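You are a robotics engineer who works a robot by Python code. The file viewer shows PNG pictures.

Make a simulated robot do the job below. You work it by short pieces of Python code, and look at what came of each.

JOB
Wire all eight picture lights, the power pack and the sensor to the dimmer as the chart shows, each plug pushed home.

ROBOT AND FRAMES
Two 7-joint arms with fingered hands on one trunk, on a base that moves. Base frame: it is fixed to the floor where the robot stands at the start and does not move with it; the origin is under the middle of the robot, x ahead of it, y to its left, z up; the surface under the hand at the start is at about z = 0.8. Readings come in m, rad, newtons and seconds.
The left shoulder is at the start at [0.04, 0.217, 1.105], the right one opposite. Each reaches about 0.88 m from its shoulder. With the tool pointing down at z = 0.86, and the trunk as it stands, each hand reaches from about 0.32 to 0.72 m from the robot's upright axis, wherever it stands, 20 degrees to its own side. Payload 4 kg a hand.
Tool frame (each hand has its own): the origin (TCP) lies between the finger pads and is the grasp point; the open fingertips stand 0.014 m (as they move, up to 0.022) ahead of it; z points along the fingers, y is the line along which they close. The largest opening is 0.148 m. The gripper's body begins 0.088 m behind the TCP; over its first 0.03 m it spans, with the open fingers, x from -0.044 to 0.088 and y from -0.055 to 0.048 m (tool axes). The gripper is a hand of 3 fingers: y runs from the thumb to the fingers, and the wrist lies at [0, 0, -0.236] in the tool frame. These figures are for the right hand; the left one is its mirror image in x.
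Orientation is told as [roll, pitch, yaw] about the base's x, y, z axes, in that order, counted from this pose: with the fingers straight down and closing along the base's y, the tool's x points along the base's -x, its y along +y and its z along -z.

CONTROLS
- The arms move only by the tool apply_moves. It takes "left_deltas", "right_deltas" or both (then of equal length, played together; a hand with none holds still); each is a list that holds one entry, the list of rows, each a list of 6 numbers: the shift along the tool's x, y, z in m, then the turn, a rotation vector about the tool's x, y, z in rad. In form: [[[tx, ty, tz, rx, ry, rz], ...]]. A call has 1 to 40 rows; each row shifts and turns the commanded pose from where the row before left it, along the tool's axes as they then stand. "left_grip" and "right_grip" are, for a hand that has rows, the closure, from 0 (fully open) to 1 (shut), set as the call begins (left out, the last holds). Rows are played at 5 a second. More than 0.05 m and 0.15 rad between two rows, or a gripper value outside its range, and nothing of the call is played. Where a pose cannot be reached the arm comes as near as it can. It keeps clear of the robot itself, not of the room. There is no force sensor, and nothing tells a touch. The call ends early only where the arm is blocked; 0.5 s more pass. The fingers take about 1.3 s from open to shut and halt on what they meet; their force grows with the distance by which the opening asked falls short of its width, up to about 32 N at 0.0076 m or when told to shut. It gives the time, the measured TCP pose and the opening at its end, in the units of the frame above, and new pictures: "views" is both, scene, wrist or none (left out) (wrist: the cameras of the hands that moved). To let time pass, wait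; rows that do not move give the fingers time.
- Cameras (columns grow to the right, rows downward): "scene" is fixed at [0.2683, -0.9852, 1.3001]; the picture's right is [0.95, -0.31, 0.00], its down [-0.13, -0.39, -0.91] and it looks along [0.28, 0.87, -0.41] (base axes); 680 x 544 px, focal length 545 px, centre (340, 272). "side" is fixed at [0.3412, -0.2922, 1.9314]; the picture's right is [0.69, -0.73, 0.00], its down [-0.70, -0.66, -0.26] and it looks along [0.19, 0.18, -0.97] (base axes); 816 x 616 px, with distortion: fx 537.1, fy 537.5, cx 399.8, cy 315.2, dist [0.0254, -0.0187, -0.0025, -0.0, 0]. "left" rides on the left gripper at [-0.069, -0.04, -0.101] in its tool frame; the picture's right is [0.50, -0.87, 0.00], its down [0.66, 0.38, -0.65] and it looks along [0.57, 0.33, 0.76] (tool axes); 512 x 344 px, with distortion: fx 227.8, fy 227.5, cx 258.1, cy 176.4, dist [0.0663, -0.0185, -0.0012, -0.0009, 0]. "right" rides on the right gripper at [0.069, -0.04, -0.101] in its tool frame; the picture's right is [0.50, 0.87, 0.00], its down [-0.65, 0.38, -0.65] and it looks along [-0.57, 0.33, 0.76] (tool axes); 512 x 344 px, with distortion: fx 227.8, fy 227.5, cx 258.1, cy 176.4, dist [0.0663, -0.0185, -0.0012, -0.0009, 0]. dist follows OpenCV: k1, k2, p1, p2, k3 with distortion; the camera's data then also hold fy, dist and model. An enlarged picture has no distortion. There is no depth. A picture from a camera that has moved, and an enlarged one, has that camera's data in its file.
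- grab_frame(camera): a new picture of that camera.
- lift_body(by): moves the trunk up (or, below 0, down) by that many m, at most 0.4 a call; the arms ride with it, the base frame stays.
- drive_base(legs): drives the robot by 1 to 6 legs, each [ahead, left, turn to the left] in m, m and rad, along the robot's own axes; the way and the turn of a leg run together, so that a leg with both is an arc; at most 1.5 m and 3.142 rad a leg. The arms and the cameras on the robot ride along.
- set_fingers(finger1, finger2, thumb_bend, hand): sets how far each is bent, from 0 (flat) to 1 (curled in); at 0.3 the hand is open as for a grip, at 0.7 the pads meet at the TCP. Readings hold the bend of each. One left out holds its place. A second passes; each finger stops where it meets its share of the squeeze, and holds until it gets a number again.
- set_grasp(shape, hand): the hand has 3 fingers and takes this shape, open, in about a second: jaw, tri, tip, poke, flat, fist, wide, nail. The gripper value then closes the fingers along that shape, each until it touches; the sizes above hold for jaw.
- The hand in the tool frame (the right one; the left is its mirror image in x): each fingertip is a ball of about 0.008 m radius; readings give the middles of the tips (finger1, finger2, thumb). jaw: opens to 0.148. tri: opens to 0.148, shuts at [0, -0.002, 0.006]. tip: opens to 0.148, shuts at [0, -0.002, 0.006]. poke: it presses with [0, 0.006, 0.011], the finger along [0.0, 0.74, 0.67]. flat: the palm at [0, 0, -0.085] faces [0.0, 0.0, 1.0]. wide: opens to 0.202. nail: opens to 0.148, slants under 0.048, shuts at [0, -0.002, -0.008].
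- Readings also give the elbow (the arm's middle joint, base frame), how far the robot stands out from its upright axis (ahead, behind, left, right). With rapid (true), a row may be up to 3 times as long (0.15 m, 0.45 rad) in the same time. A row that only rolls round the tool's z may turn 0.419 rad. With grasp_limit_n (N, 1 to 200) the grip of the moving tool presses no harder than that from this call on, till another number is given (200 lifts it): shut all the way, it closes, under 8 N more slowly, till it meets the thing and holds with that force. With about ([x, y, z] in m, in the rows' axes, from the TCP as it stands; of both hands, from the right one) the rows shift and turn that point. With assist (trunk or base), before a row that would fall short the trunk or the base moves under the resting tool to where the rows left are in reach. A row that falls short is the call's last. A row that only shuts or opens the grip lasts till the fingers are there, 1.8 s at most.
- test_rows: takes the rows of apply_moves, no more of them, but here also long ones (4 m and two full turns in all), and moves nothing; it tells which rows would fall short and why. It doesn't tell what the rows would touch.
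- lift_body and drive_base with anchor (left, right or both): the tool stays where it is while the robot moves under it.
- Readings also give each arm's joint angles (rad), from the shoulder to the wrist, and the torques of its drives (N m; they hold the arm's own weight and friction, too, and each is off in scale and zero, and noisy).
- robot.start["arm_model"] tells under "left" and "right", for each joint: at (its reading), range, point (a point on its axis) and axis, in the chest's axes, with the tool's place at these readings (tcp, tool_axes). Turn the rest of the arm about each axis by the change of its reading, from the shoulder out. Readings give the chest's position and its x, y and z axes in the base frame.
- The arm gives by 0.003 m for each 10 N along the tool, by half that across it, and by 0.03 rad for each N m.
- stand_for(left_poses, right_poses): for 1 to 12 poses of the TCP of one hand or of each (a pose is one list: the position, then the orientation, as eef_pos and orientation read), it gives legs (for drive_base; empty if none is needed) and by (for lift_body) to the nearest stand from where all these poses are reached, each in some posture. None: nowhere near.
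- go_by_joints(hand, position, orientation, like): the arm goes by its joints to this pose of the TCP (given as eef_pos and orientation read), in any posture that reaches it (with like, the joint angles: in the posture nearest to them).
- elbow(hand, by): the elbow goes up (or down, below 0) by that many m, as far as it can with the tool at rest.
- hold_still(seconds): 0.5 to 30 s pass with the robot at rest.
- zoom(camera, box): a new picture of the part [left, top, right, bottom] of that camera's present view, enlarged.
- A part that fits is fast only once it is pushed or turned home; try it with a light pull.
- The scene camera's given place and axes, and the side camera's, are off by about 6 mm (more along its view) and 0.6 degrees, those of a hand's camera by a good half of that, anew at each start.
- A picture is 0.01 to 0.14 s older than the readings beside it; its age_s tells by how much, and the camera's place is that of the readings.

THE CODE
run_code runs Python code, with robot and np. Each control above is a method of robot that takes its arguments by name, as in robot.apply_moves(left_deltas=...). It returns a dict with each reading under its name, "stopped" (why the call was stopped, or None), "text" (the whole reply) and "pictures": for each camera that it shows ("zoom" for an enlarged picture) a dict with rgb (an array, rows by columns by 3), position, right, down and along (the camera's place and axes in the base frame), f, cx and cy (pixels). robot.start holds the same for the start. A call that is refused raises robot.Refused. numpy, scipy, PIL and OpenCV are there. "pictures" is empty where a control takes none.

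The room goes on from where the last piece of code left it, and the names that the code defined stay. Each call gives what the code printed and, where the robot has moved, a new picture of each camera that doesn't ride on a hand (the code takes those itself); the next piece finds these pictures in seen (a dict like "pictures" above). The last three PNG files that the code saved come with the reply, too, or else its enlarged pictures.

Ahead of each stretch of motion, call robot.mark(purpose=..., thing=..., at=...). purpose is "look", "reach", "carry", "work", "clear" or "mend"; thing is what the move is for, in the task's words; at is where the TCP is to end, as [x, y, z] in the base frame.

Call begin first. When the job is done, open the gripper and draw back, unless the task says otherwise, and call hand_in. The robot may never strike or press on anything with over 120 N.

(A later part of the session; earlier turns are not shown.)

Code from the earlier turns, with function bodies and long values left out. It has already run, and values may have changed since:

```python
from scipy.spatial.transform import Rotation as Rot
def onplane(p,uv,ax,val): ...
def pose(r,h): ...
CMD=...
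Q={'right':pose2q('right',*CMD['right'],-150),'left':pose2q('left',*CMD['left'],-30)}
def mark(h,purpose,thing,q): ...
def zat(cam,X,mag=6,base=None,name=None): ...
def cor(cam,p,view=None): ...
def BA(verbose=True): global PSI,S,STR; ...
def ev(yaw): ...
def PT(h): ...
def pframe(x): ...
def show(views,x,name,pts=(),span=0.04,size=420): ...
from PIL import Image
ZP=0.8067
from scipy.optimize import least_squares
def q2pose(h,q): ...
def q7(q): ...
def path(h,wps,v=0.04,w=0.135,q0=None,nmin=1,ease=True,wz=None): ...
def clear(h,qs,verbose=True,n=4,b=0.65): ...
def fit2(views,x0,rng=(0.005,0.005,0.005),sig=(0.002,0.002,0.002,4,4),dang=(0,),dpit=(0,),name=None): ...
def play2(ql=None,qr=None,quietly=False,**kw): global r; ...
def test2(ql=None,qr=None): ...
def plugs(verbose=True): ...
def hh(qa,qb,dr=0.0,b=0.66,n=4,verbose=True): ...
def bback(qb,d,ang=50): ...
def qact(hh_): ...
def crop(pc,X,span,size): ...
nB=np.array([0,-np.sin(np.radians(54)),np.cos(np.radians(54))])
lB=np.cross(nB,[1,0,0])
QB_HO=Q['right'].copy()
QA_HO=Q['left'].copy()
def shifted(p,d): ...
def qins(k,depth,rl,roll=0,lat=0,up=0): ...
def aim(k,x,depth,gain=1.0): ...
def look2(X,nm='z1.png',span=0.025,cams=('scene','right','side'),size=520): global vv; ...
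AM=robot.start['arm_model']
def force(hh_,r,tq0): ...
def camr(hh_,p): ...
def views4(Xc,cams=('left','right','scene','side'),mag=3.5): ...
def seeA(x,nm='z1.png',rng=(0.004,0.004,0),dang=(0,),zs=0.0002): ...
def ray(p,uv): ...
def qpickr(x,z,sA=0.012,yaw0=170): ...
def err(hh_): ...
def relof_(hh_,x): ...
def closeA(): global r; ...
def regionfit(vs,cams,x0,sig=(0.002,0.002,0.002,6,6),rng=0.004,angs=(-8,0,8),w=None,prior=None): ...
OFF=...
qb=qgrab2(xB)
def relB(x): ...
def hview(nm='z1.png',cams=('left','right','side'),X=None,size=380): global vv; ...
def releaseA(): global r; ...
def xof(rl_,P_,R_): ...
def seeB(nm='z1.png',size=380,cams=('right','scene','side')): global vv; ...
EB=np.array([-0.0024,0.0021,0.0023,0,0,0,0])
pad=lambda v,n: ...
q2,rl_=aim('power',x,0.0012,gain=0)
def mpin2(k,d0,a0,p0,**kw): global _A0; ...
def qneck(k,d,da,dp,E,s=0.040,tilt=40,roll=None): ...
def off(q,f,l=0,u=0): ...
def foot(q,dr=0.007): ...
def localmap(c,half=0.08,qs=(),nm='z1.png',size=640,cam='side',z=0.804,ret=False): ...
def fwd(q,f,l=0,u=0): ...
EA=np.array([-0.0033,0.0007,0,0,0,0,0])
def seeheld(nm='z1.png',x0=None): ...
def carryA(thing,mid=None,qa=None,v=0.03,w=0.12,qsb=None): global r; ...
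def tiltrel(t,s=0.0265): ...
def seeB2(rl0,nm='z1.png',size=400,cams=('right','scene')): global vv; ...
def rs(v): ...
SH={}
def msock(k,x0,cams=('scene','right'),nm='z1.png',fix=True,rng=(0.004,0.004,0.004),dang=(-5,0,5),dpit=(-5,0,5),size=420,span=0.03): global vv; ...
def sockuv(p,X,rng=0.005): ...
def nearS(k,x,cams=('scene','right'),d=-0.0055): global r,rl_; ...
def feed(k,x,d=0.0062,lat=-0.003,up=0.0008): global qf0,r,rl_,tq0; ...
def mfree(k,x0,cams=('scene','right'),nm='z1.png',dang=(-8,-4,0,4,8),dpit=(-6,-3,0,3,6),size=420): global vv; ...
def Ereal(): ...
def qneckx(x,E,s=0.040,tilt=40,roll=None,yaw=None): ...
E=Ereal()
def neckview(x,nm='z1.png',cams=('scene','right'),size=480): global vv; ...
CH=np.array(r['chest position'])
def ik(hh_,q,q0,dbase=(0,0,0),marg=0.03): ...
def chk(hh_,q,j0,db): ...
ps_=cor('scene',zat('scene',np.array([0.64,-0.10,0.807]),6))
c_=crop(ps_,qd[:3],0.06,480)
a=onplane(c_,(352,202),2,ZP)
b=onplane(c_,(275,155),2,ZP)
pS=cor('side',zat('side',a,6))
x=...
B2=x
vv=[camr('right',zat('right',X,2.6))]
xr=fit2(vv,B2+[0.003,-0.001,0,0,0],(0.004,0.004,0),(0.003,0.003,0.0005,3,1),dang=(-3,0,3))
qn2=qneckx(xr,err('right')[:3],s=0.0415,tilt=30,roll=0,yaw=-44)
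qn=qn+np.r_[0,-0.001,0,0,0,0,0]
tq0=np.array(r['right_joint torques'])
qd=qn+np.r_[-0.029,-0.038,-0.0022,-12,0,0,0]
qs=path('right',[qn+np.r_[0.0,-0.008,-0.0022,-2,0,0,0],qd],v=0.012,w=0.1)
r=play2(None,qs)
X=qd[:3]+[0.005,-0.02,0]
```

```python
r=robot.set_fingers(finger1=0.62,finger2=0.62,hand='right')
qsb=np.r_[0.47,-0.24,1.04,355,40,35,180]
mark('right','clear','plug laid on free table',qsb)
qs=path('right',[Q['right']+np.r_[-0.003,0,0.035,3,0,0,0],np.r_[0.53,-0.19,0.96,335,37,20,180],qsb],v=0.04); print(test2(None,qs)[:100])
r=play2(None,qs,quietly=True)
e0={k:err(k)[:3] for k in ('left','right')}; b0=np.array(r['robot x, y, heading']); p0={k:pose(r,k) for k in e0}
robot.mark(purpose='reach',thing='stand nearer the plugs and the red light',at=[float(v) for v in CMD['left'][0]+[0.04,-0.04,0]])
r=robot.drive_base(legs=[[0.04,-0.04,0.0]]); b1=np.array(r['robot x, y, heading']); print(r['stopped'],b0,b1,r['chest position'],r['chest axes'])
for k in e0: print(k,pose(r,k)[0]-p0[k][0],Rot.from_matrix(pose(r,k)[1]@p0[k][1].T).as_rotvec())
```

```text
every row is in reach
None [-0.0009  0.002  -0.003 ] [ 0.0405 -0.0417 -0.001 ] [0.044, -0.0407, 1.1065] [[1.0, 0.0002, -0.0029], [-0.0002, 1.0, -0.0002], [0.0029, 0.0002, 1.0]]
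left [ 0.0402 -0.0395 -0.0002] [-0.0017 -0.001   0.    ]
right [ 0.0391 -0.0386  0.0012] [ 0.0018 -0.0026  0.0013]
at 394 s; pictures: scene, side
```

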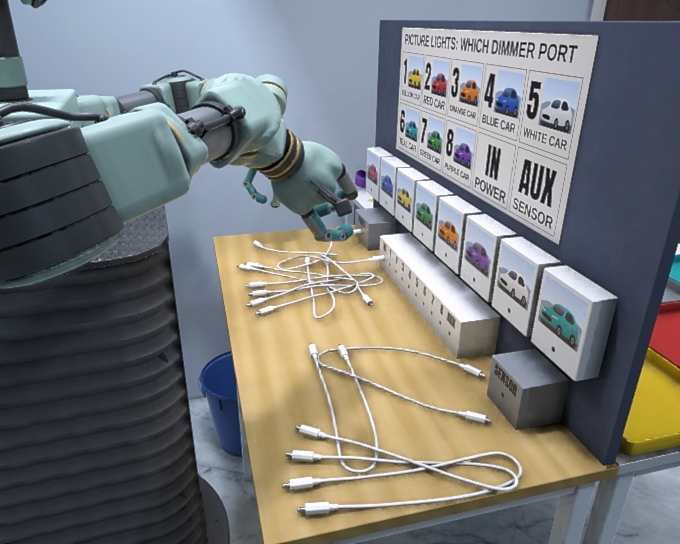

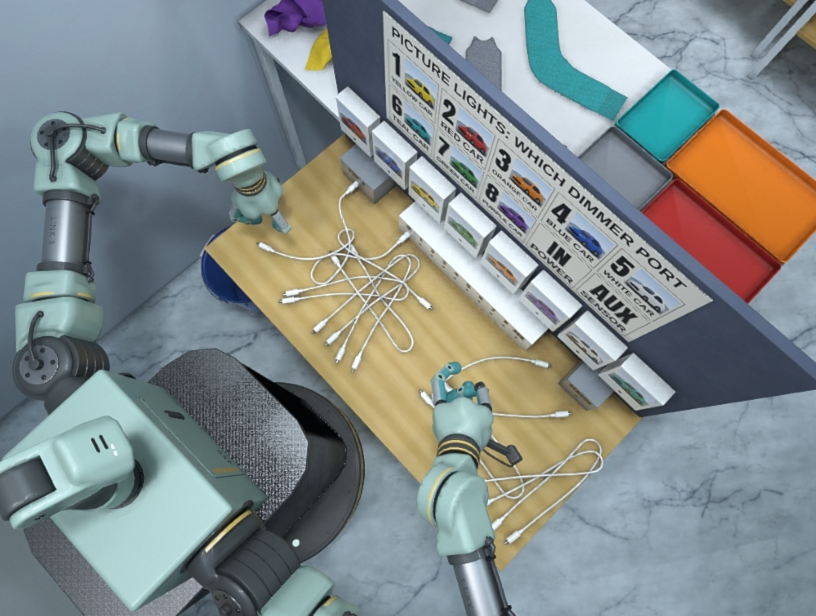

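```python
def rebase(d,dth=0.0,about=None):
    global CH
    for k in ('left','right'):
        Q[k]=Q[k].copy()
        if dth: 
            Rz=Rot.from_euler('z',dth).as_matrix(); c=np.r_[about,0]; Q[k][:3]=Rz@(Q[k][:3]-c)+c; Q[k][3]+=np.degrees(dth)
        Q[k][:2]+=d; CMD[k]=q2pose(k,Q[k])
    CH=np.array(r['chest position'])
rebase(np.array([0.0398,-0.0400])); print(err('left'),err('right'))
DHO=np.r_[0.01,-0.08,0,0,0,0,0]; QA0=QA_HO.copy(); QB0=QB_HO.copy()
QA_HO=QA0+DHO; QB_HO=QB0+DHO; QSB=bback(QB_HO,0.075)
PL=plugs()
```

```text
[0.0007 0.0028 0.0026 0.     0.     0.     0.    ] [-0.0009 -0.0014  0.0042  0.      0.      0.      0.    ]
0 [0.4561 0.256 ] 107.2
1 [0.4136 0.1274] 146.6
2 [0.5545 0.1243] 75.6
3 [0.3968 0.1218] 142.4
4 [0.7137 0.0271] -2.2
5 [0.3982 0.0201] 177.6
6 [ 0.3985 -0.0191] 177.6
7 [ 0.3877 -0.0632] -158.8
8 [ 0.3981 -0.1004] -159.4
9 [ 0.6131 -0.13  ] -87.8
10 [ 0.4656 -0.2315] 83.7
11 [ 0.6933 -0.3973] -62.1
12 [ 0.646  -0.4893] -40.2
13 [ 0.3571 -0.5148] 172.3
14 [ 0.3633 -0.5529] 167.6
at 394 s; pictures: z1.png
```

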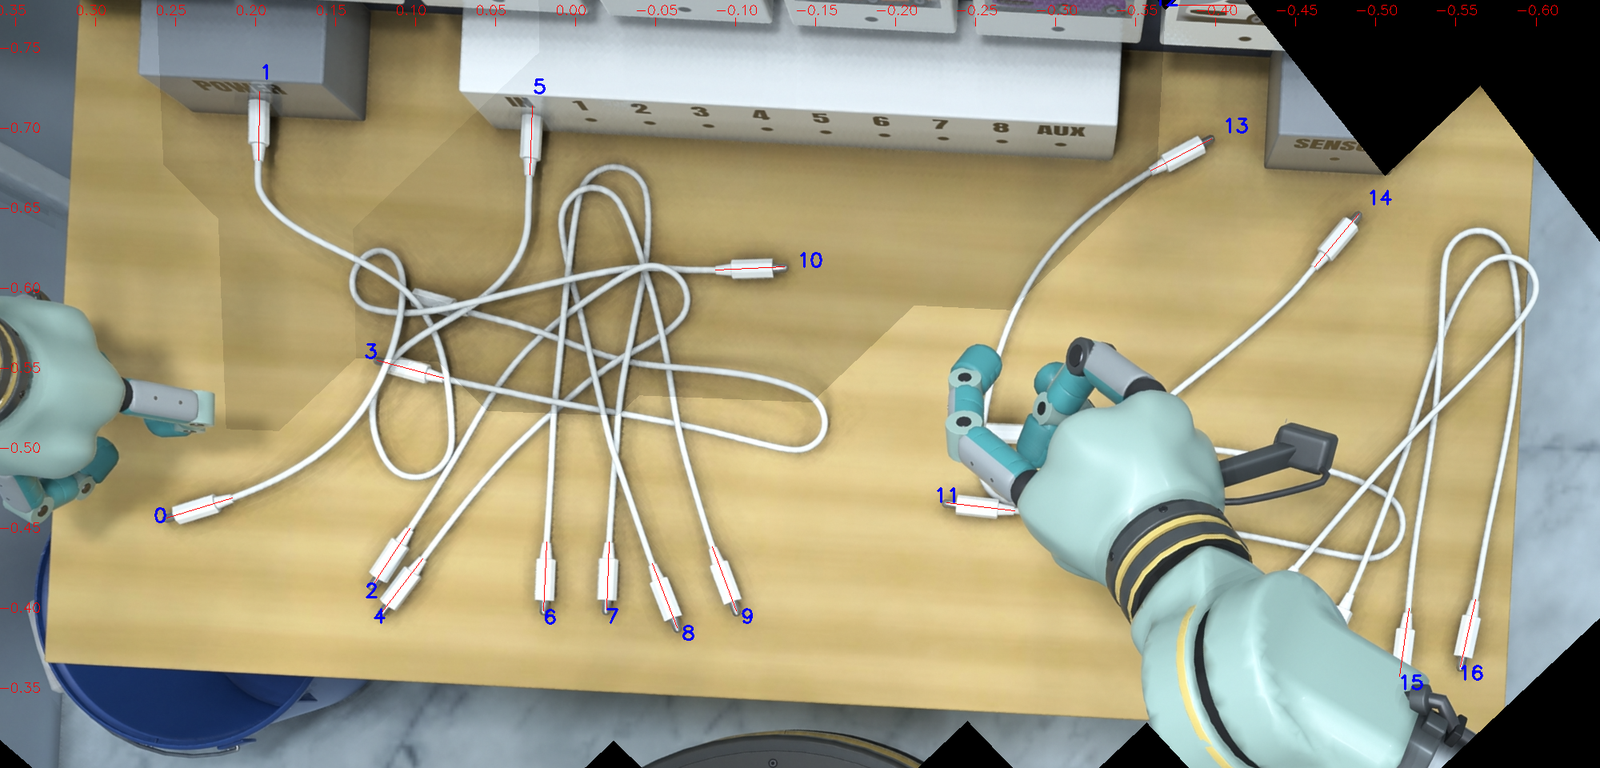

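```python
B2=PL[9].copy(); B1=PL[0].copy()
def overA(x,thing,via=None,qr=None,yaw0=None,sA=0.011,f=0,l=0,z=0.812,v=0.045,w=0.14,go=True,grip=None,**kw):
    global r
    yaw0=(170 if yaw0 is None else yaw0); q1=fwd(qpickr(x,z,sA,yaw0),f,l)-EA; q=Q['left']
    wps=([] if via is None else list(via))+[q1+np.r_[0.12*(q[:2]-q1[:2]),0.05,0.1*(q[3]-q1[3]),0,0,0],q1]
    ql=path('left',wps,v=v,w=w); n=max(len(ql),0 if qr is None else len(qr))
    c=hh(pad(ql,n),pad(qr,n) if qr is not None else [Q['right']]*n,dr=0.007,b=0.62,verbose=False); t=test2(ql,qr); print(len(ql),'clear',round(c,3),t[:260])
    if c<0.012 or 'every row' not in t or not go: return None
    mark('left','reach',thing,q1); r=play2(ql,qr,quietly=True)
    xr=seeA(x+[0.003,0.0,0,0,0],rng=(0.005,0.005,0),dang=(-4,0,4),**kw); print('seen',xr.round(4),'shift',(xr-x).round(4)); return xr
xr=overA(B2,'plug for dimmer port 2',via=[np.r_[0.55,0.10,0.94,130,0,0,0]],yaw0=20)
```

```text
27 clear 0.03 every row is in reach
seen [  0.6142  -0.1305   0.8067 -87.8915  -0.0017] shift [ 0.0011 -0.0005  0.     -0.1216  0.0044]
at 400 s; pictures: scene, side, z1.png
```

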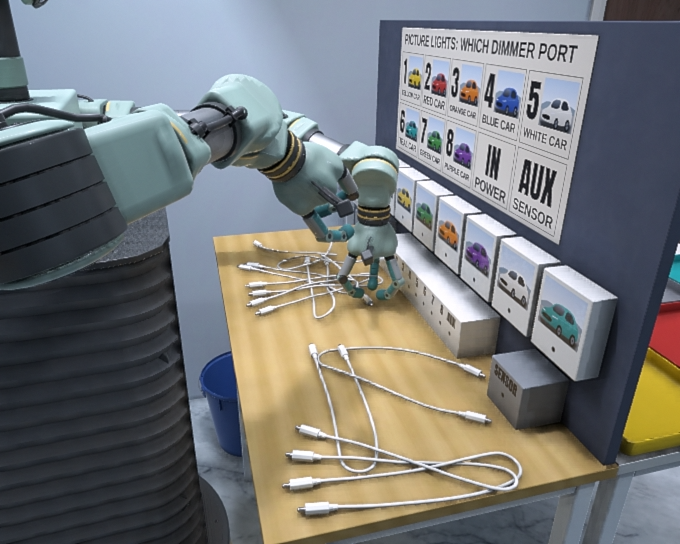

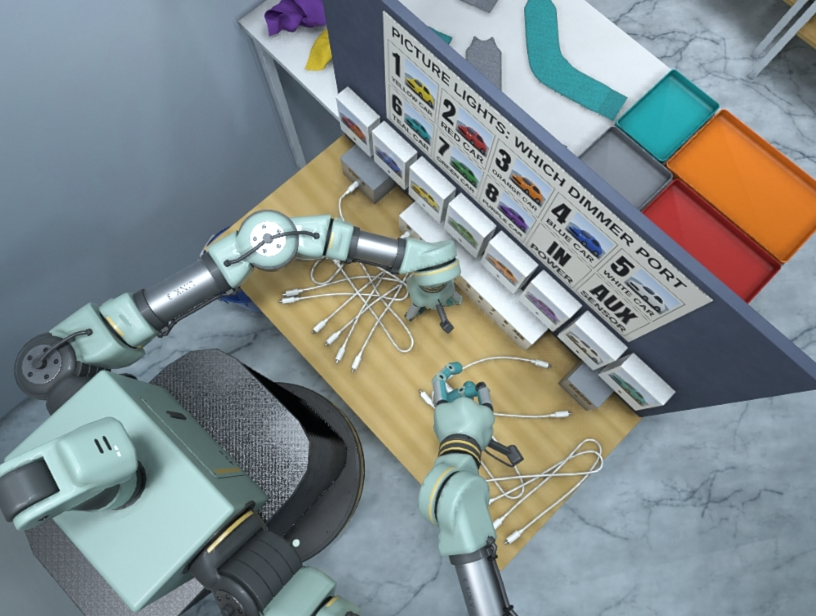

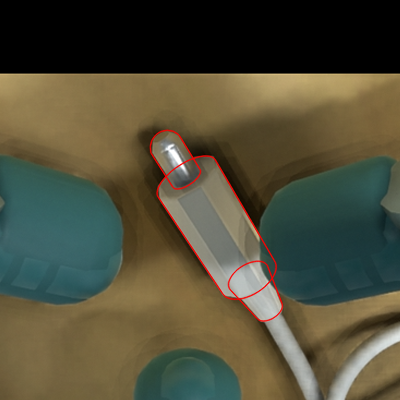

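```python
def downA(x,z=0.7920,sA=0.011,fmin=1.8,l=0):
    global r
    tq=np.array(r['left_joint torques']); e=err('left'); e[2]=0
    q=fwd(qpickr(x,z,sA,Q['left'][3]),0,l)-e
    r=play2([fwd(q,0,0,0.008),fwd(q,0,0,0.002),q],None,quietly=True)
    for i in range(4):
        F=force('left',r,tq); print('z',round(Q['left'][2],4),'F',F,'tcp z',r['left_eef_pos'][2])
        if F[2]<-fmin or i==3: break
        r=play2([fwd(Q['left'],0,0,-0.001)],None,quietly=True)
    y=seeA(x); a=relof_('left',y); print('ball in tool',(a[0]*1000).round(1),a[1].round(3)); return y
xr=downA(xr)
```

```text
z 0.792 F [ 0.2 -0.8 -1.5] tcp z 0.8007
z 0.791 F [ 0.2 -0.9 -2.4] tcp z 0.8009
ball in tool [-19.1  -3.9  -5.9] [-1.    -0.006 -0.004]
at 402 s; pictures: scene, side, z1.png
```

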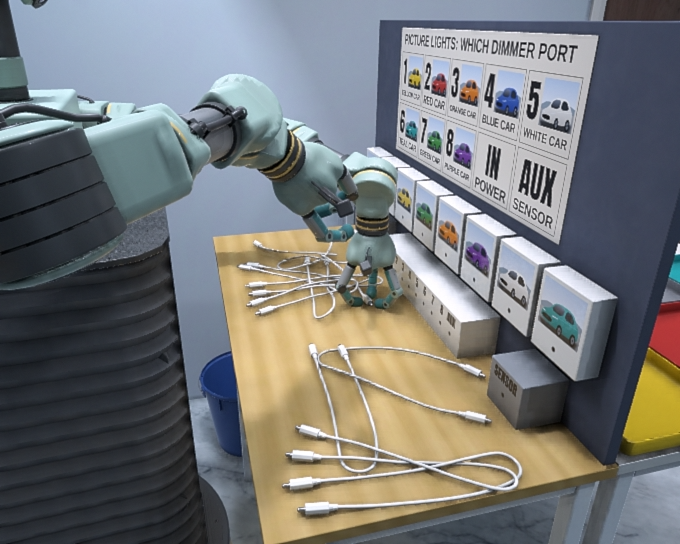

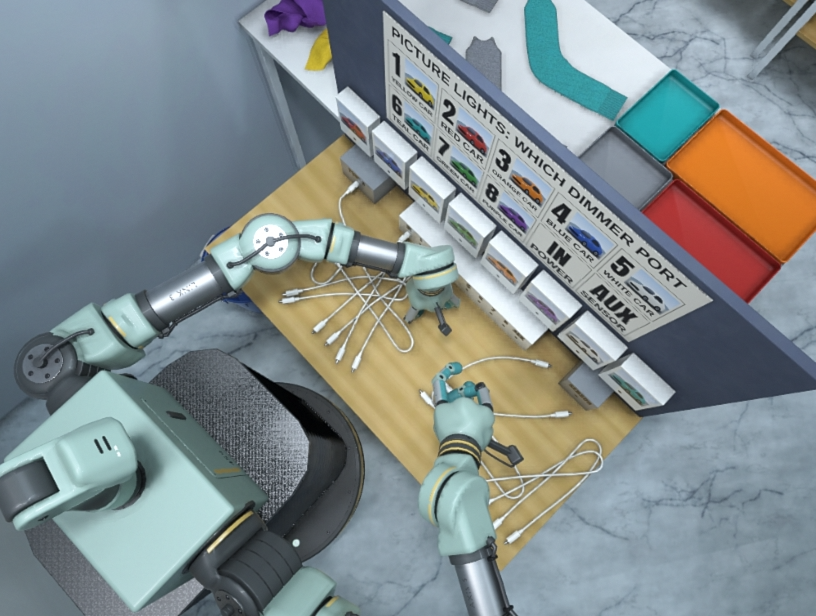

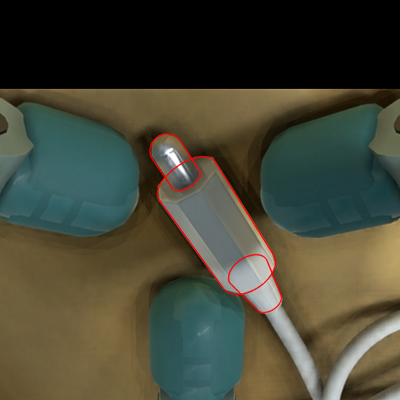

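```python
def nudgeA(x,target=-0.0175):
    global r
    a=relof_('left',x); f=target-a[0][0]; l=a[0][1]+0.004
    if abs(f)>0.0009 or abs(l)>0.002:
        q=Q['left'].copy(); r=play2([fwd(q,f,l,0.0015),fwd(q,f,l,0)],None,quietly=True)
        x=seeA(x); a=relof_('left',x); print('ball in tool',(a[0]*1000).round(1))
    return x
xr=nudgeA(xr)
RLA=(np.array([-0.0165,-0.0035,-0.0058]),np.array([-1.,0,0]))
rlA=closeA()
```

```text
ball in tool [-18.3  -3.7  -7.8]
403.3 [[-0.0129, 0.0084, -0.0076], [0.0156, 0.0088, -0.0081], [0.0, -0.0167, -0.0076]]
held: score 26 ball [-12.9  -0.9  -5.6] yaw 7.0 pitch -4.3 [[-0.0123, 0.0069, -0.0089], [0.013, 0.0082, -0.0089], [-0.0004, -0.0158, -0.0087]]
at 405 s; pictures: scene, side, z1.png
```

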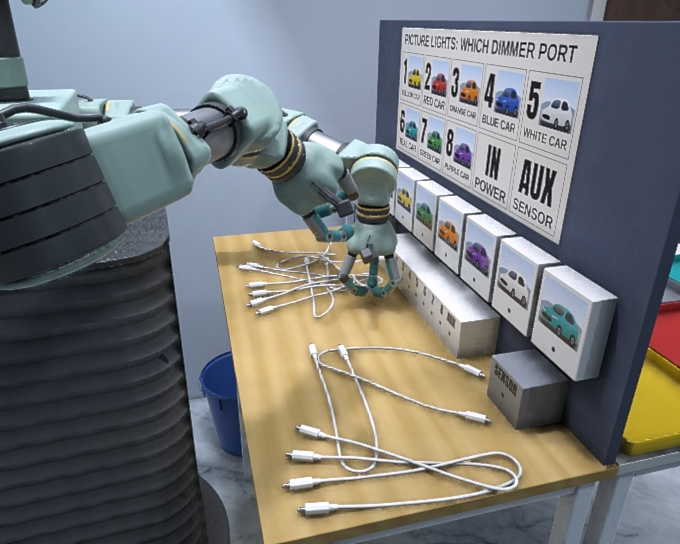

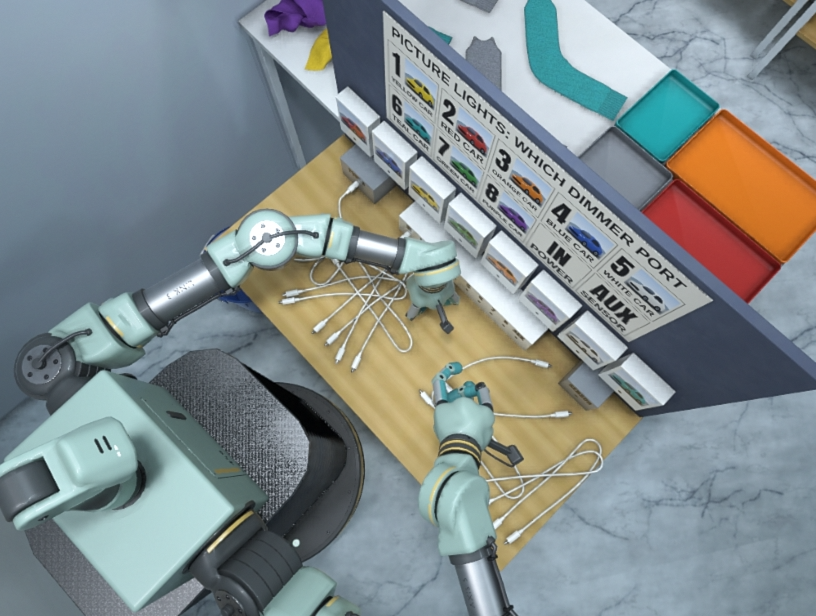

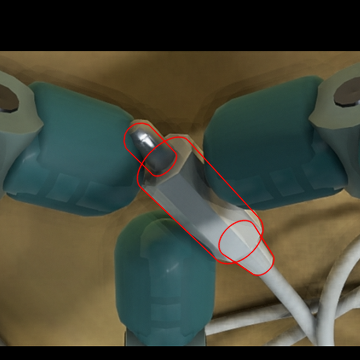

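```python
X=np.array([0.60,0.02,0.815]); Image.fromarray(np.hstack([crop(cor('scene',zat('scene',X,5)),X,0.11,700)['rgb'],crop(camr('left',zat('left',np.array([0.605,-0.03,0.81]),2)),np.array([0.605,-0.03,0.81]),0.08,700)['rgb']])).save('z1.png')
```

```text
at 405 s; pictures: z1.png
```

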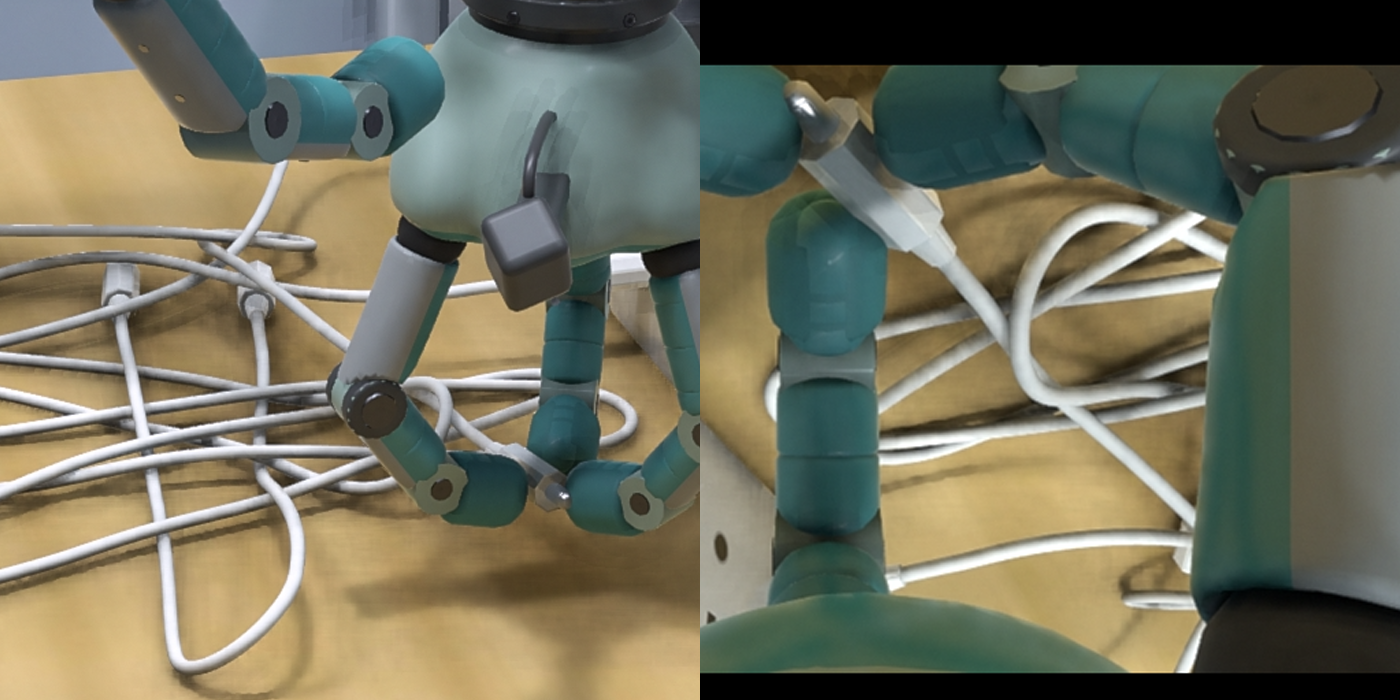

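```python
def pose2q(hh_,P_,R_,q0):
    q=q7(q0).copy()
    def rs(v): q[3:6]=v; return Rot.from_matrix(R_.T@q2pose(hh_,q)[1]).as_rotvec()
    q[3:6]=least_squares(rs,q[3:6].copy()).x; q[:3]=P_+R_@PT(hh_); return q
F0=np.array([0.59,0.08,1.03])
def setHO(face,yaw=0,up=0,roll=0):
    """handover poses: the first handover's geometry moved to this place and turned"""
    global QA_HO,QB_HO,QSB,GH,nB,lB,dB
    GH=Rot.from_euler('ZYX',[yaw,-up,roll],degrees=True).as_matrix(); out=[]
    for hh_,q0 in (('left',QA0),('right',QB0)):
        P_,R_=q2pose(hh_,q0); out.append(pose2q(hh_,np.array(face)+GH@(P_-F0),GH@R_,q0+np.r_[0,0,0,yaw,0,0,0]))
    QA_HO,QB_HO=out; a=np.radians(54); nB=GH@np.array([0,-np.sin(a),np.cos(a)]); dB=GH[:,0]; lB=np.cross(nB,dB); QSB=bb(QB_HO,0.075)
def bb(q,d,ang=50): o=q.copy(); t=np.radians(ang); o[:3]+=d*(np.cos(t)*nB-np.sin(t)*dB); return o
def chk2(hh_,q,j0):
    j,e=ik(hh_,q,np.array(j0,float)); rg=np.array(AM[hh_]['range']); m=np.minimum(j-rg[:,0],rg[:,1]-j); return '%s(j%d %.2f)'%('ok' if e<0.1 else 'NO',m.argmin()+1,m.min())
for face in ((0.60,0.0,1.03),(0.60,0.02,0.98),(0.61,0.0,0.96)):
  for yaw in (-20,0,20):
    for up in (0,20):
        setHO(face,yaw,up); print(face,yaw,up,chk2('left',QA_HO,[1.57,0.61,-1.28,1.34,-1.52,1.56,-1.3]),chk2('right',QB_HO,[1.74,0.46,-1.65,2.01,-2.7,0.98,2.08]),chk2('right',QSB,[1.88,0.64,-1.64,2.32,-2.67,1.1,2.16]))
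```

```text
(0.6, 0.0, 1.03) -20 0 ok(j2 0.85) NO(j5 0.03) NO(j5 0.03)
(0.6, 0.0, 1.03) -20 20 ok(j2 0.99) NO(j5 0.03) NO(j5 0.03)
(0.6, 0.0, 1.03) 0 0 ok(j2 0.98) ok(j5 0.14) ok(j4 0.14)
(0.6, 0.0, 1.03) 0 20 ok(j4 0.77) NO(j5 0.03) NO(j5 0.03)
(0.6, 0.0, 1.03) 20 0 ok(j4 0.77) ok(j4 0.58) ok(j4 0.41)
(0.6, 0.0, 1.03) 20 20 ok(j4 0.55) ok(j5 0.03) ok(j5 0.03)
(0.6, 0.02, 0.98) -20 0 ok(j2 0.90) NO(j5 0.03) NO(j5 0.03)
(0.6, 0.02, 0.98) -20 20 ok(j4 1.04) NO(j5 0.03) NO(j5 0.03)
(0.6, 0.02, 0.98) 0 0 ok(j4 1.00) NO(j5 0.03) NO(j5 0.03)
(0.6, 0.02, 0.98) 0 20 ok(j4 0.74) NO(j5 0.03) NO(j5 0.03)
(0.6, 0.02, 0.98) 20 0 ok(j4 0.74) ok(j4 0.59) ok(j4 0.40)
(0.6, 0.02, 0.98) 20 20 ok(j4 0.52) ok(j5 0.03) ok(j5 0.03)
(0.61, 0.0, 0.96) -20 0 ok(j2 0.84) NO(j5 0.03) NO(j5 0.03)
(0.61, 0.0, 0.96) -20 20 ok(j2 0.98) NO(j5 0.03) NO(j5 0.03)
(0.61, 0.0, 0.96) 0 0 ok(j2 0.98) NO(j5 0.03) NO(j5 0.03)
(0.61, 0.0, 0.96) 0 20 ok(j4 0.79) NO(j5 0.03) NO(j5 0.03)
(0.61, 0.0, 0.96) 20 0 ok(j4 0.78) ok(j4 0.62) ok(j4 0.44)
(0.61, 0.0, 0.96) 20 20 ok(j4 0.57) ok(j5 0.03) ok(j5 0.03)
at 405 s; pictures: none, as the robot has not moved
```

```python
setHO((0.60,0.0,1.025))
q=Q['left']; mark('left','carry','plug for dimmer port 2 to the right hand',QA_HO)
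ql=path('left',[np.r_[0.634,-0.10,0.865,10,0,0,0],np.r_[0.62,-0.045,0.965,52,-18,0,0],QA_HO],v=0.025,w=0.12)
qr=path('right',[QSB],nmin=len(ql)-4); qr=np.vstack([[Q['right']]*5,qr]); n=max(len(ql),len(qr))
print(hh(pad(ql,n),pad(qr,n),b=0.62),test2(ql,qr)[:200]); print(QA_HO,QB_HO)
r=play2(ql,qr); print(r['left_fingertips'])
def seeHO(x0=None,cams=('left','right','scene','side'),nm='z1.png',size=380):
    global vv
    if x0 is None:
        P_,R_=pose(r,'left'); a=R_@rlA[1]; x0=np.r_[P_+R_@rlA[0]+OFF['left'],np.degrees(np.arctan2(a[1],a[0])),-np.degrees(np.arcsin(a[2]))]
    vv=[shifted(p,OFF[c]) for p,c in zip(views4(x0[:3]-0.018*pframe(x0)[1][:,0],cams),cams)]
    x,s=regionfit(vv,cams,x0,sig=(0.002,0.002,0.002,8,8),rng=0.003); show(vv,x,nm,span=0.03,size=size)
    y=x.copy(); y[:3]-=OFF['left']; a=relof_('left',y); print('plug',x.round(4),'score',round(s),'in left',(a[0]*1000).round(1),a[1].round(2)); return x
xB=seeHO()
```

```text
[]
0.03 every row is in reach
[  0.5913  -0.0011   1.0065  90.     -45.       0.       0.    ] [  0.5821  -0.0018   1.0219 360.      40.      54.     180.    ]
left t 409.7 rows 18 err [0.  1.6 1.9] [-0.  3. -1.] q [ 1.59  0.6  -1.35  1.51 -1.48  1.41 -1.1 ] [0.72, 0.72, 0.59]
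right t 409.7 rows 18 err [-0.  -1.6  4.5] [5. 2. 2.] q [ 1.96  0.7  -1.8   2.4  -2.74  1.02  2.29] [0.62, 0.62, 1.0]
[[-0.0123, 0.0069, -0.0089], [0.0118, 0.0082, -0.009], [0.0002, -0.0145, -0.0091]]
plug [ 0.6053  0.0018  1.025  11.8317 -4.6716] score 126 in left [-14.2  -2.5  -7.5] [-0.98  0.09 -0.2 ]
at 410 s; pictures: scene, side, z1.png
```

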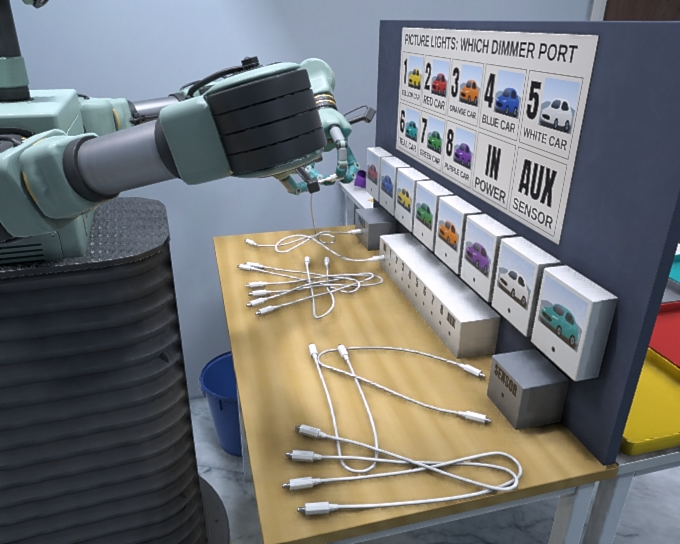

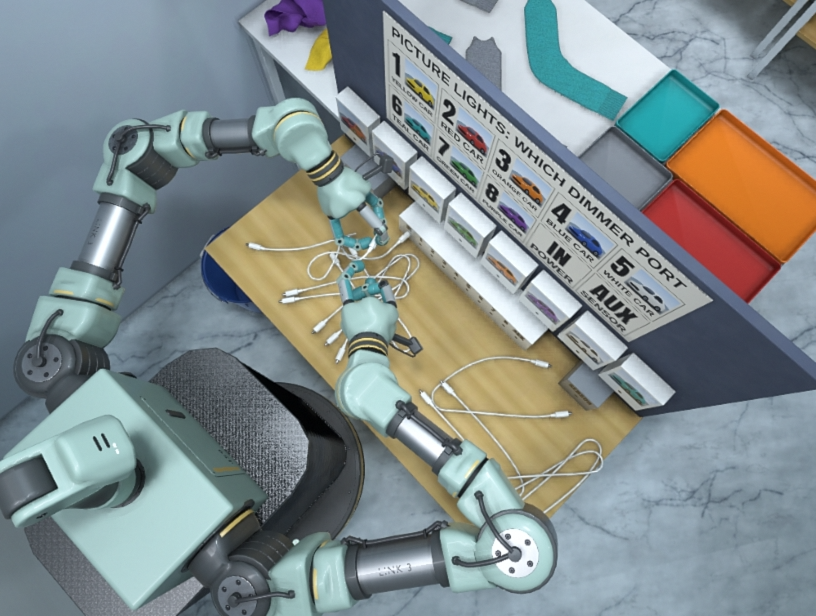

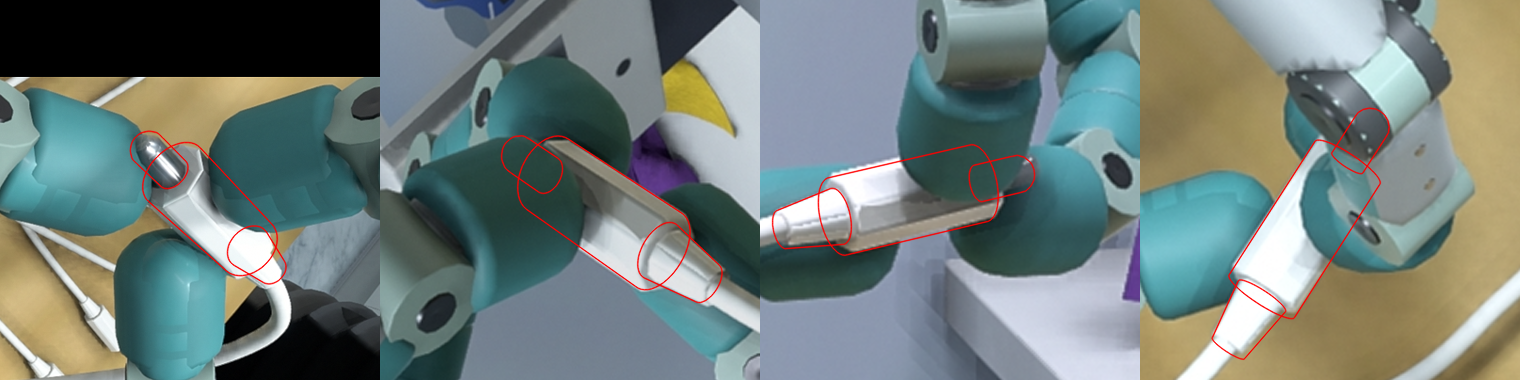

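```python
def qgrab3(x,sB=0.0225,dn=-0.0012,g=0.85):
    o,G=pframe(x); a=G[:,0]; ang=np.arcsin(a@lB)*g
    R_=Rot.from_rotvec(nB*ang).as_matrix()@q2pose('right',QB_HO)[1]
    return pose2q('right',o-(0.0068+sB)*a+dn*nB-R_@PT('right'),R_,QB_HO)
eB=np.array([0.0003,-0.0008,0.003,0,0,0,0])
def reachB(x):
    global r,qb
    qb=qgrab3(x); qs=path('right',[bb(qb,0.03)-eB,qb-eB],v=0.02); hh([qact('left')+np.r_[OFF['left'],0,0,0,0]],[qb],b=0.66); t=test2(None,qs); print(qb.round(3),t[:200])
    if 'every row' not in t: return None
    mark('right','reach','plug in the left hand',qb); r=play2(None,np.vstack([qs,qs[-1:]]),quietly=True,grasp_limit_n=16)
    x=seeHO(x,cams=('left','right','side')); relB(x); return x
xB=reachB(xB)
```

```text
[(('frT', 'fT-1'), np.float64(-0.7)), (('fr0', 'fT-1'), np.float64(0.6)), (('thT', 'fT-1'), np.float64(4.7)), (('frT', 'fT1'), np.float64(5.5))]
[  0.577  -0.003   1.022 375.263  52.296  53.016 180.   ] every row is in reach
plug [ 0.6058  0.0015  1.0257  9.8569 -4.3786] score 97 in left [-14.8  -3.1  -7.6] [-0.98  0.07 -0.18]
pinch point: sB, n, lateral mm [21.3  1.8 -0.8]
at 411 s; pictures: scene, side, z1.png
```

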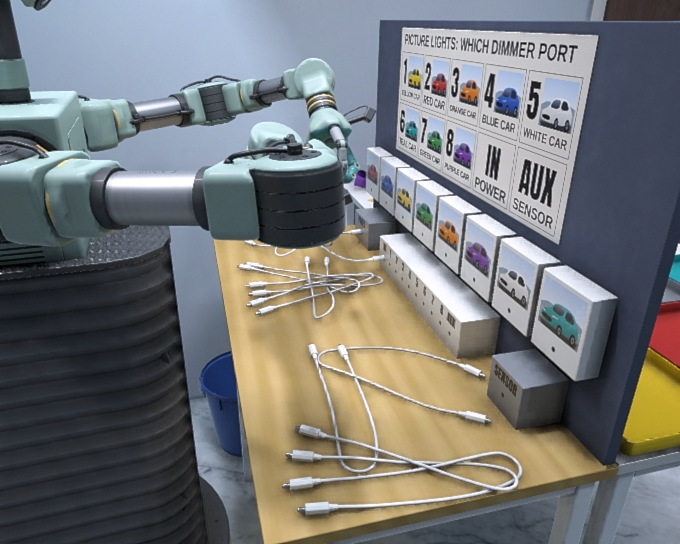

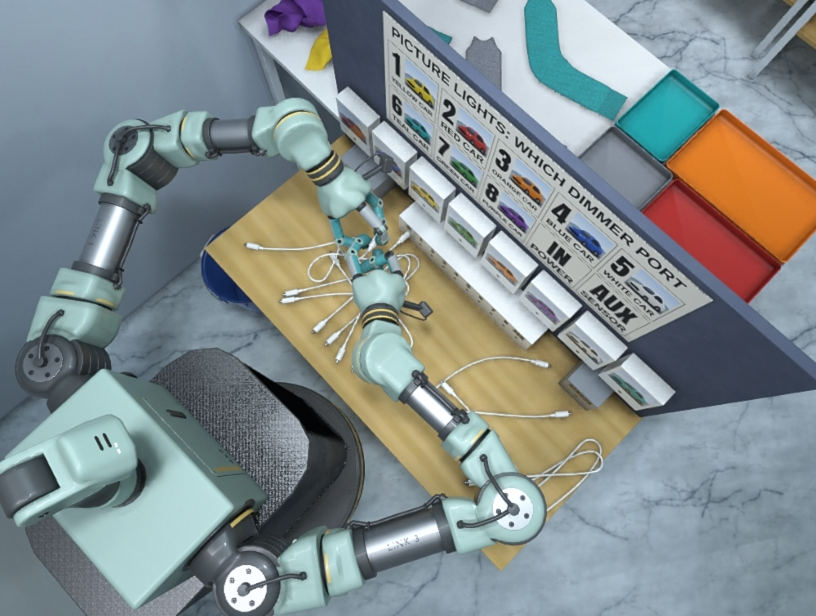

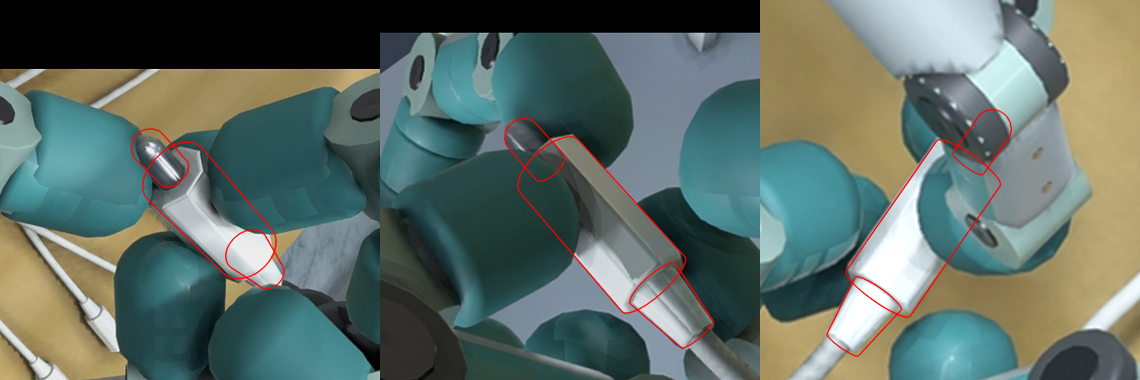

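```python
def centreB(x,sB=0.022,dn=-0.0012):
    global r
    v=relB(x); d=(v[0]-sB)*dB+(dn-v[1])*nB-v[2]*lB*0.7
    if np.linalg.norm(d)>0.0009: q=Q['right'].copy(); q[:3]+=d; r=play2(None,[q,q],quietly=True); relB(x)
def pinchB():
    global r
    r=robot.set_fingers(finger1=0.70,finger2=0.70,hand='right'); t=np.array(r['right_fingertips'][:2]); print(r['right_bend'],t.tolist(),'sep',round(t[0,0]-t[1,0],4)); return 0.0205<t[0,0]-t[1,0]<0.0265
centreB(xB)
ok=pinchB(); hview('z2.png')
if ok: releaseA(); rl=seeB(cams=('right','left','side'))
```

```text
pinch point: sB, n, lateral mm [21.3  1.8 -0.8]
pinch point: sB, n, lateral mm [22.8 -3.3 -0.4]
[0.67, 0.66, 1.0] [[0.0108, 0.0059, 0.0078], [-0.0128, 0.005, 0.0088]] sep 0.0236
417.1 [[0.0091, 0.0048, 0.0072], [-0.0136, 0.004, 0.0094]]
score 85 51 in pinch [  0.3 -21.3  18.5] [ 0.051 -0.868  0.494] tilt 29.6
at 417 s; pictures: scene, side, z2.png, z1.png
```

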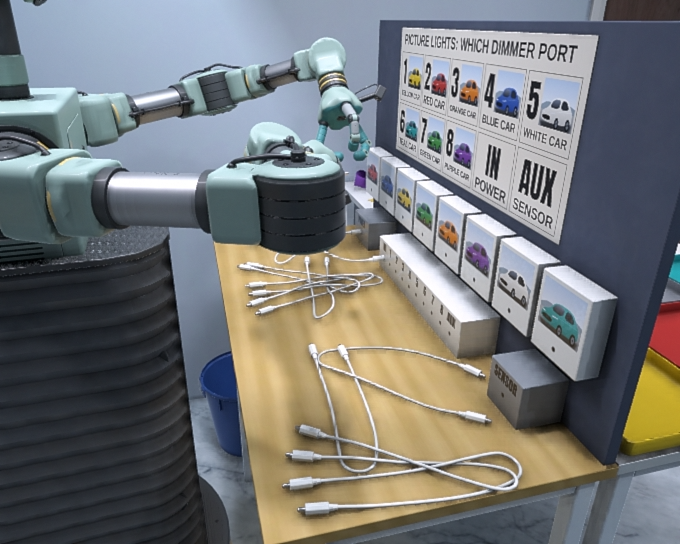

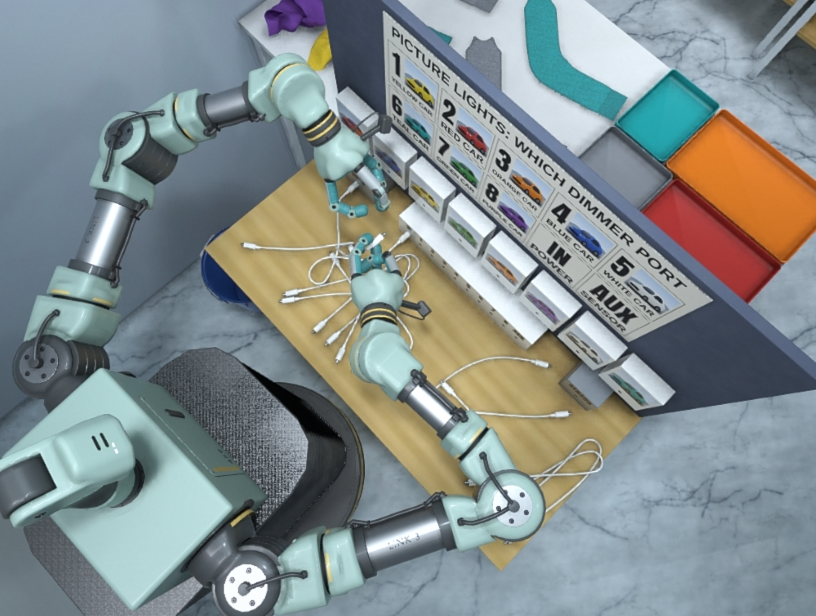

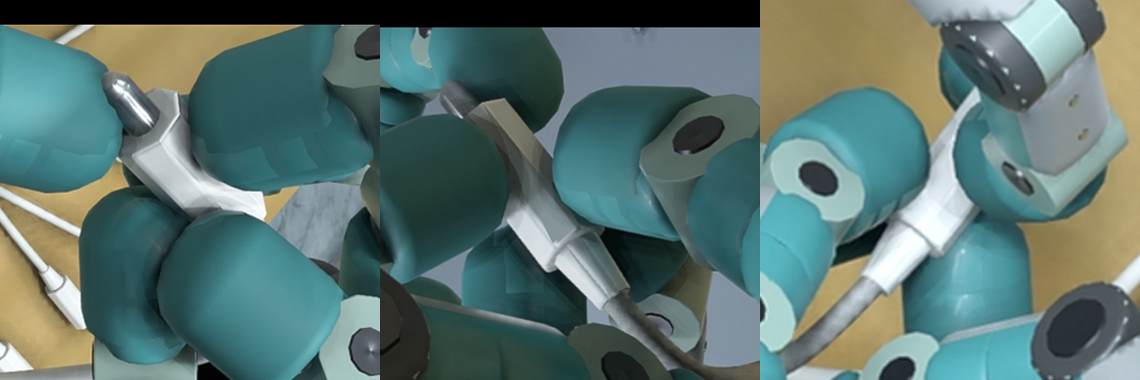

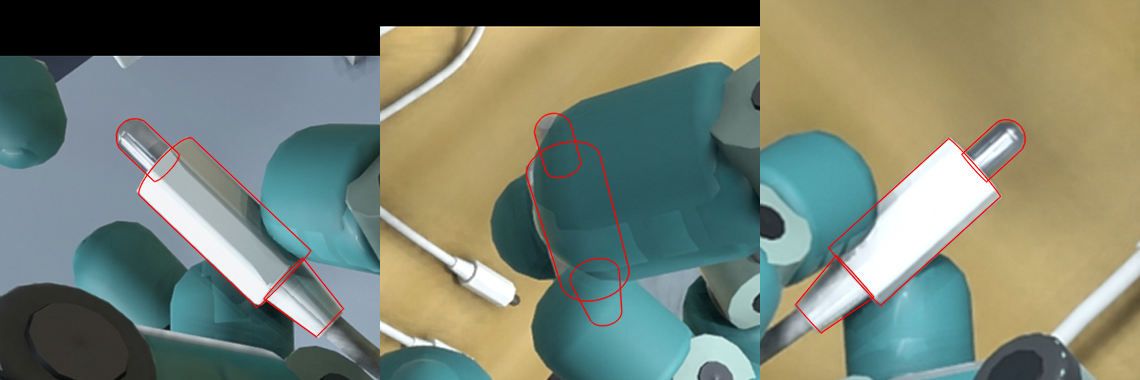

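```python
def toS(k,rl,roll,thing,ql=None,via=None,d=-0.014,delay=0,cams=('scene','right'),v=0.025):
    global r,SH,x
    q=Q['right']; pre=qins(k,d,rl,roll)-EB; mid=qins(k,-0.034,rl,roll,up=0.012)
    if via is None: via=[np.r_[0.45*q[:2]+0.55*mid[:2]-[0.012,0],0.5*(q[2]+mid[2])+0.01,0.5*(q[3:]+mid[3:])]]
    qr=path('right',list(via)+[mid,pre],v=v,w=0.1); qr=np.vstack([[q]*delay,qr]) if delay else qr; qr=np.vstack([qr,qr[-1:]])
    n=max(len(qr),0 if ql is None else len(ql)); c=hh(pad(ql,n)[2:] if ql is not None else [Q['left']]*n,pad(qr,n)[2:] if ql is not None else qr,dr=0.006,b=0.67,verbose=False)
    cw=clear('right',qr,n=2); t=test2(ql,qr); print(len(qr),'hands',round(c,3),t[:260])
    if c<0.008 or cw<0.003 or 'every row' not in t: return None
    mark('right','carry',thing,pre); r=play2(ql,qr,quietly=True); print(r['time_s'],r['right_fingertips'][:2])
    SH={}; x=msock(k,xof(rl,*q2pose('right',Q['right']+EB)),cams=cams,dang=(-8,-4,0,4,8),dpit=(-8,-4,0,4,8),rng=(0.005,0.005,0.005),span=0.034); return x
ql=path('left',[np.r_[0.56,0.19,1.04,130,-22,0,0],np.r_[0.45,0.26,0.93,190,0,0,0]],v=0.04,w=0.13)
x=toS('2',rl,8,'plug to dimmer port 2',ql,delay=1)
```

```text
clear [('f10', 'table', 17), ('f20', 'table', 23)]
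14 hands 0.03 every row is in reach
421.6 [[0.0091, 0.0048, 0.0072], [-0.0136, 0.004, 0.0094]]
scene shift [ 0.1 -0.1 -0.1] ; right shift [ 1.  -0.6 -0.4] ; ball (depth,left,up) [-13.2  -2.2  -1.1] yaw err -0.0 pitch 7.3
at 422 s; pictures: scene, side, z1.png
```

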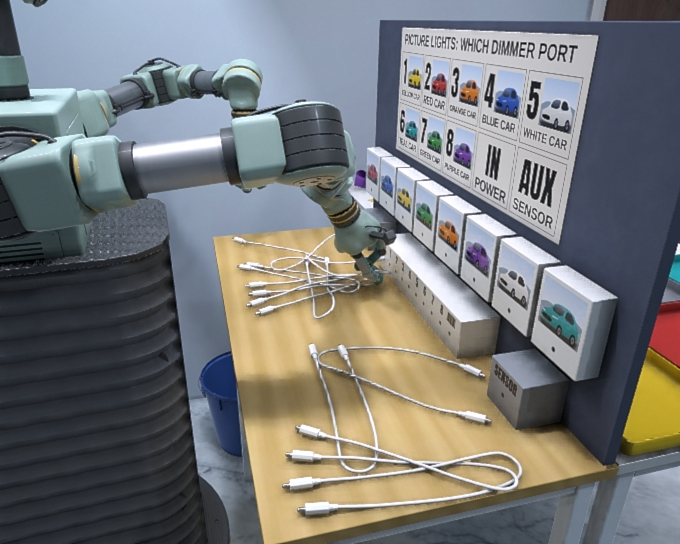

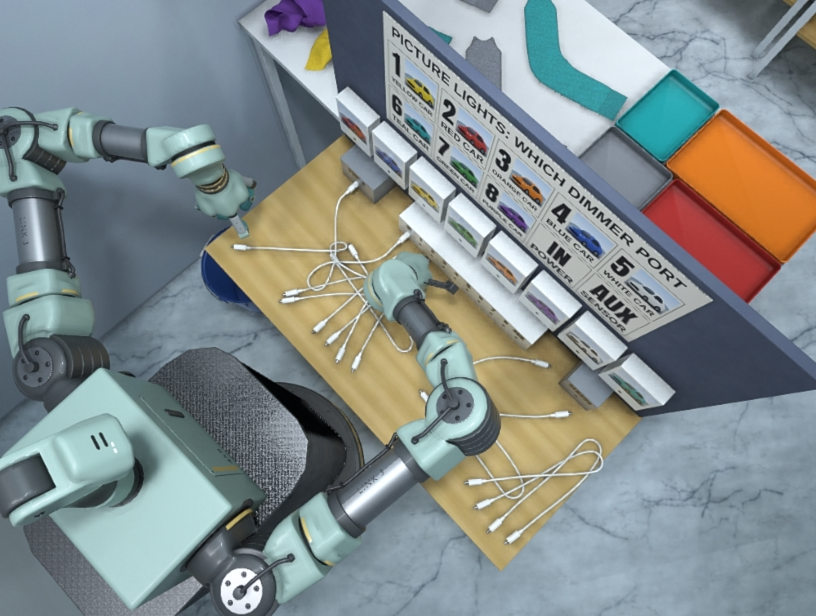

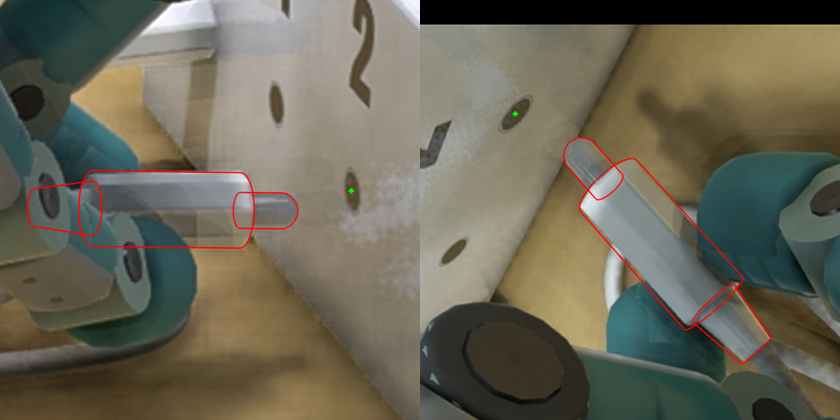

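```python
mark('right','work','push plug home in dimmer port 2',aim('2',x,0.0068)[0])
x=nearS('2',x)
def mouth(k,x,d=-0.0003):
    global r,tq0,rl_,qf0
    tq0=np.array(r['right_joint torques']); qf0,rl_=aim(k,x,0,gain=0)
    r=play2(None,[off(qf0,-0.003),off(qf0,d)],quietly=True,grasp_limit_n=200); print(r['right_fingertips'][:2],'F',force('right',r,tq0))
v_=np.array([ev(PSI+90),[0,0,1]])@(x[:3]-S['2'])
if np.linalg.norm(v_)<0.0025 and abs(x[4])<4 and abs(x[3]-PSI)<4:
    mouth('2',x); r=robot.set_fingers(finger1=0.69,finger2=0.69,hand='right'); print(r['right_fingertips'][:2],r['right_bend'],'F',force('right',r,tq0))
    x=mfree('2',np.r_[S['2']-0.001*ev(PSI),PSI,0],nm='z2.png')
```

```text
clear [('f10', 'table', 15), ('thumbk', 'dimmer', 19)]
ball (depth,left,up) [-5.1 -0.6  0.4] yaw err -2.6 pitch -2.1
[[0.0074, 0.0038, 0.0044], [-0.0148, 0.0042, 0.0083]] F [ 0.6 -1.   2.3]
[[0.0075, 0.0037, 0.0058], [-0.0067, 0.0068, 0.0024]] [0.69, 0.7, 1.0] F [-0.9 -1.   1.6]
ball (depth,left,up) [-1.7  0.8 -0.7] yaw err -0.1 pitch 3.2
at 426 s; pictures: scene, side, z1.png, z2.png
```

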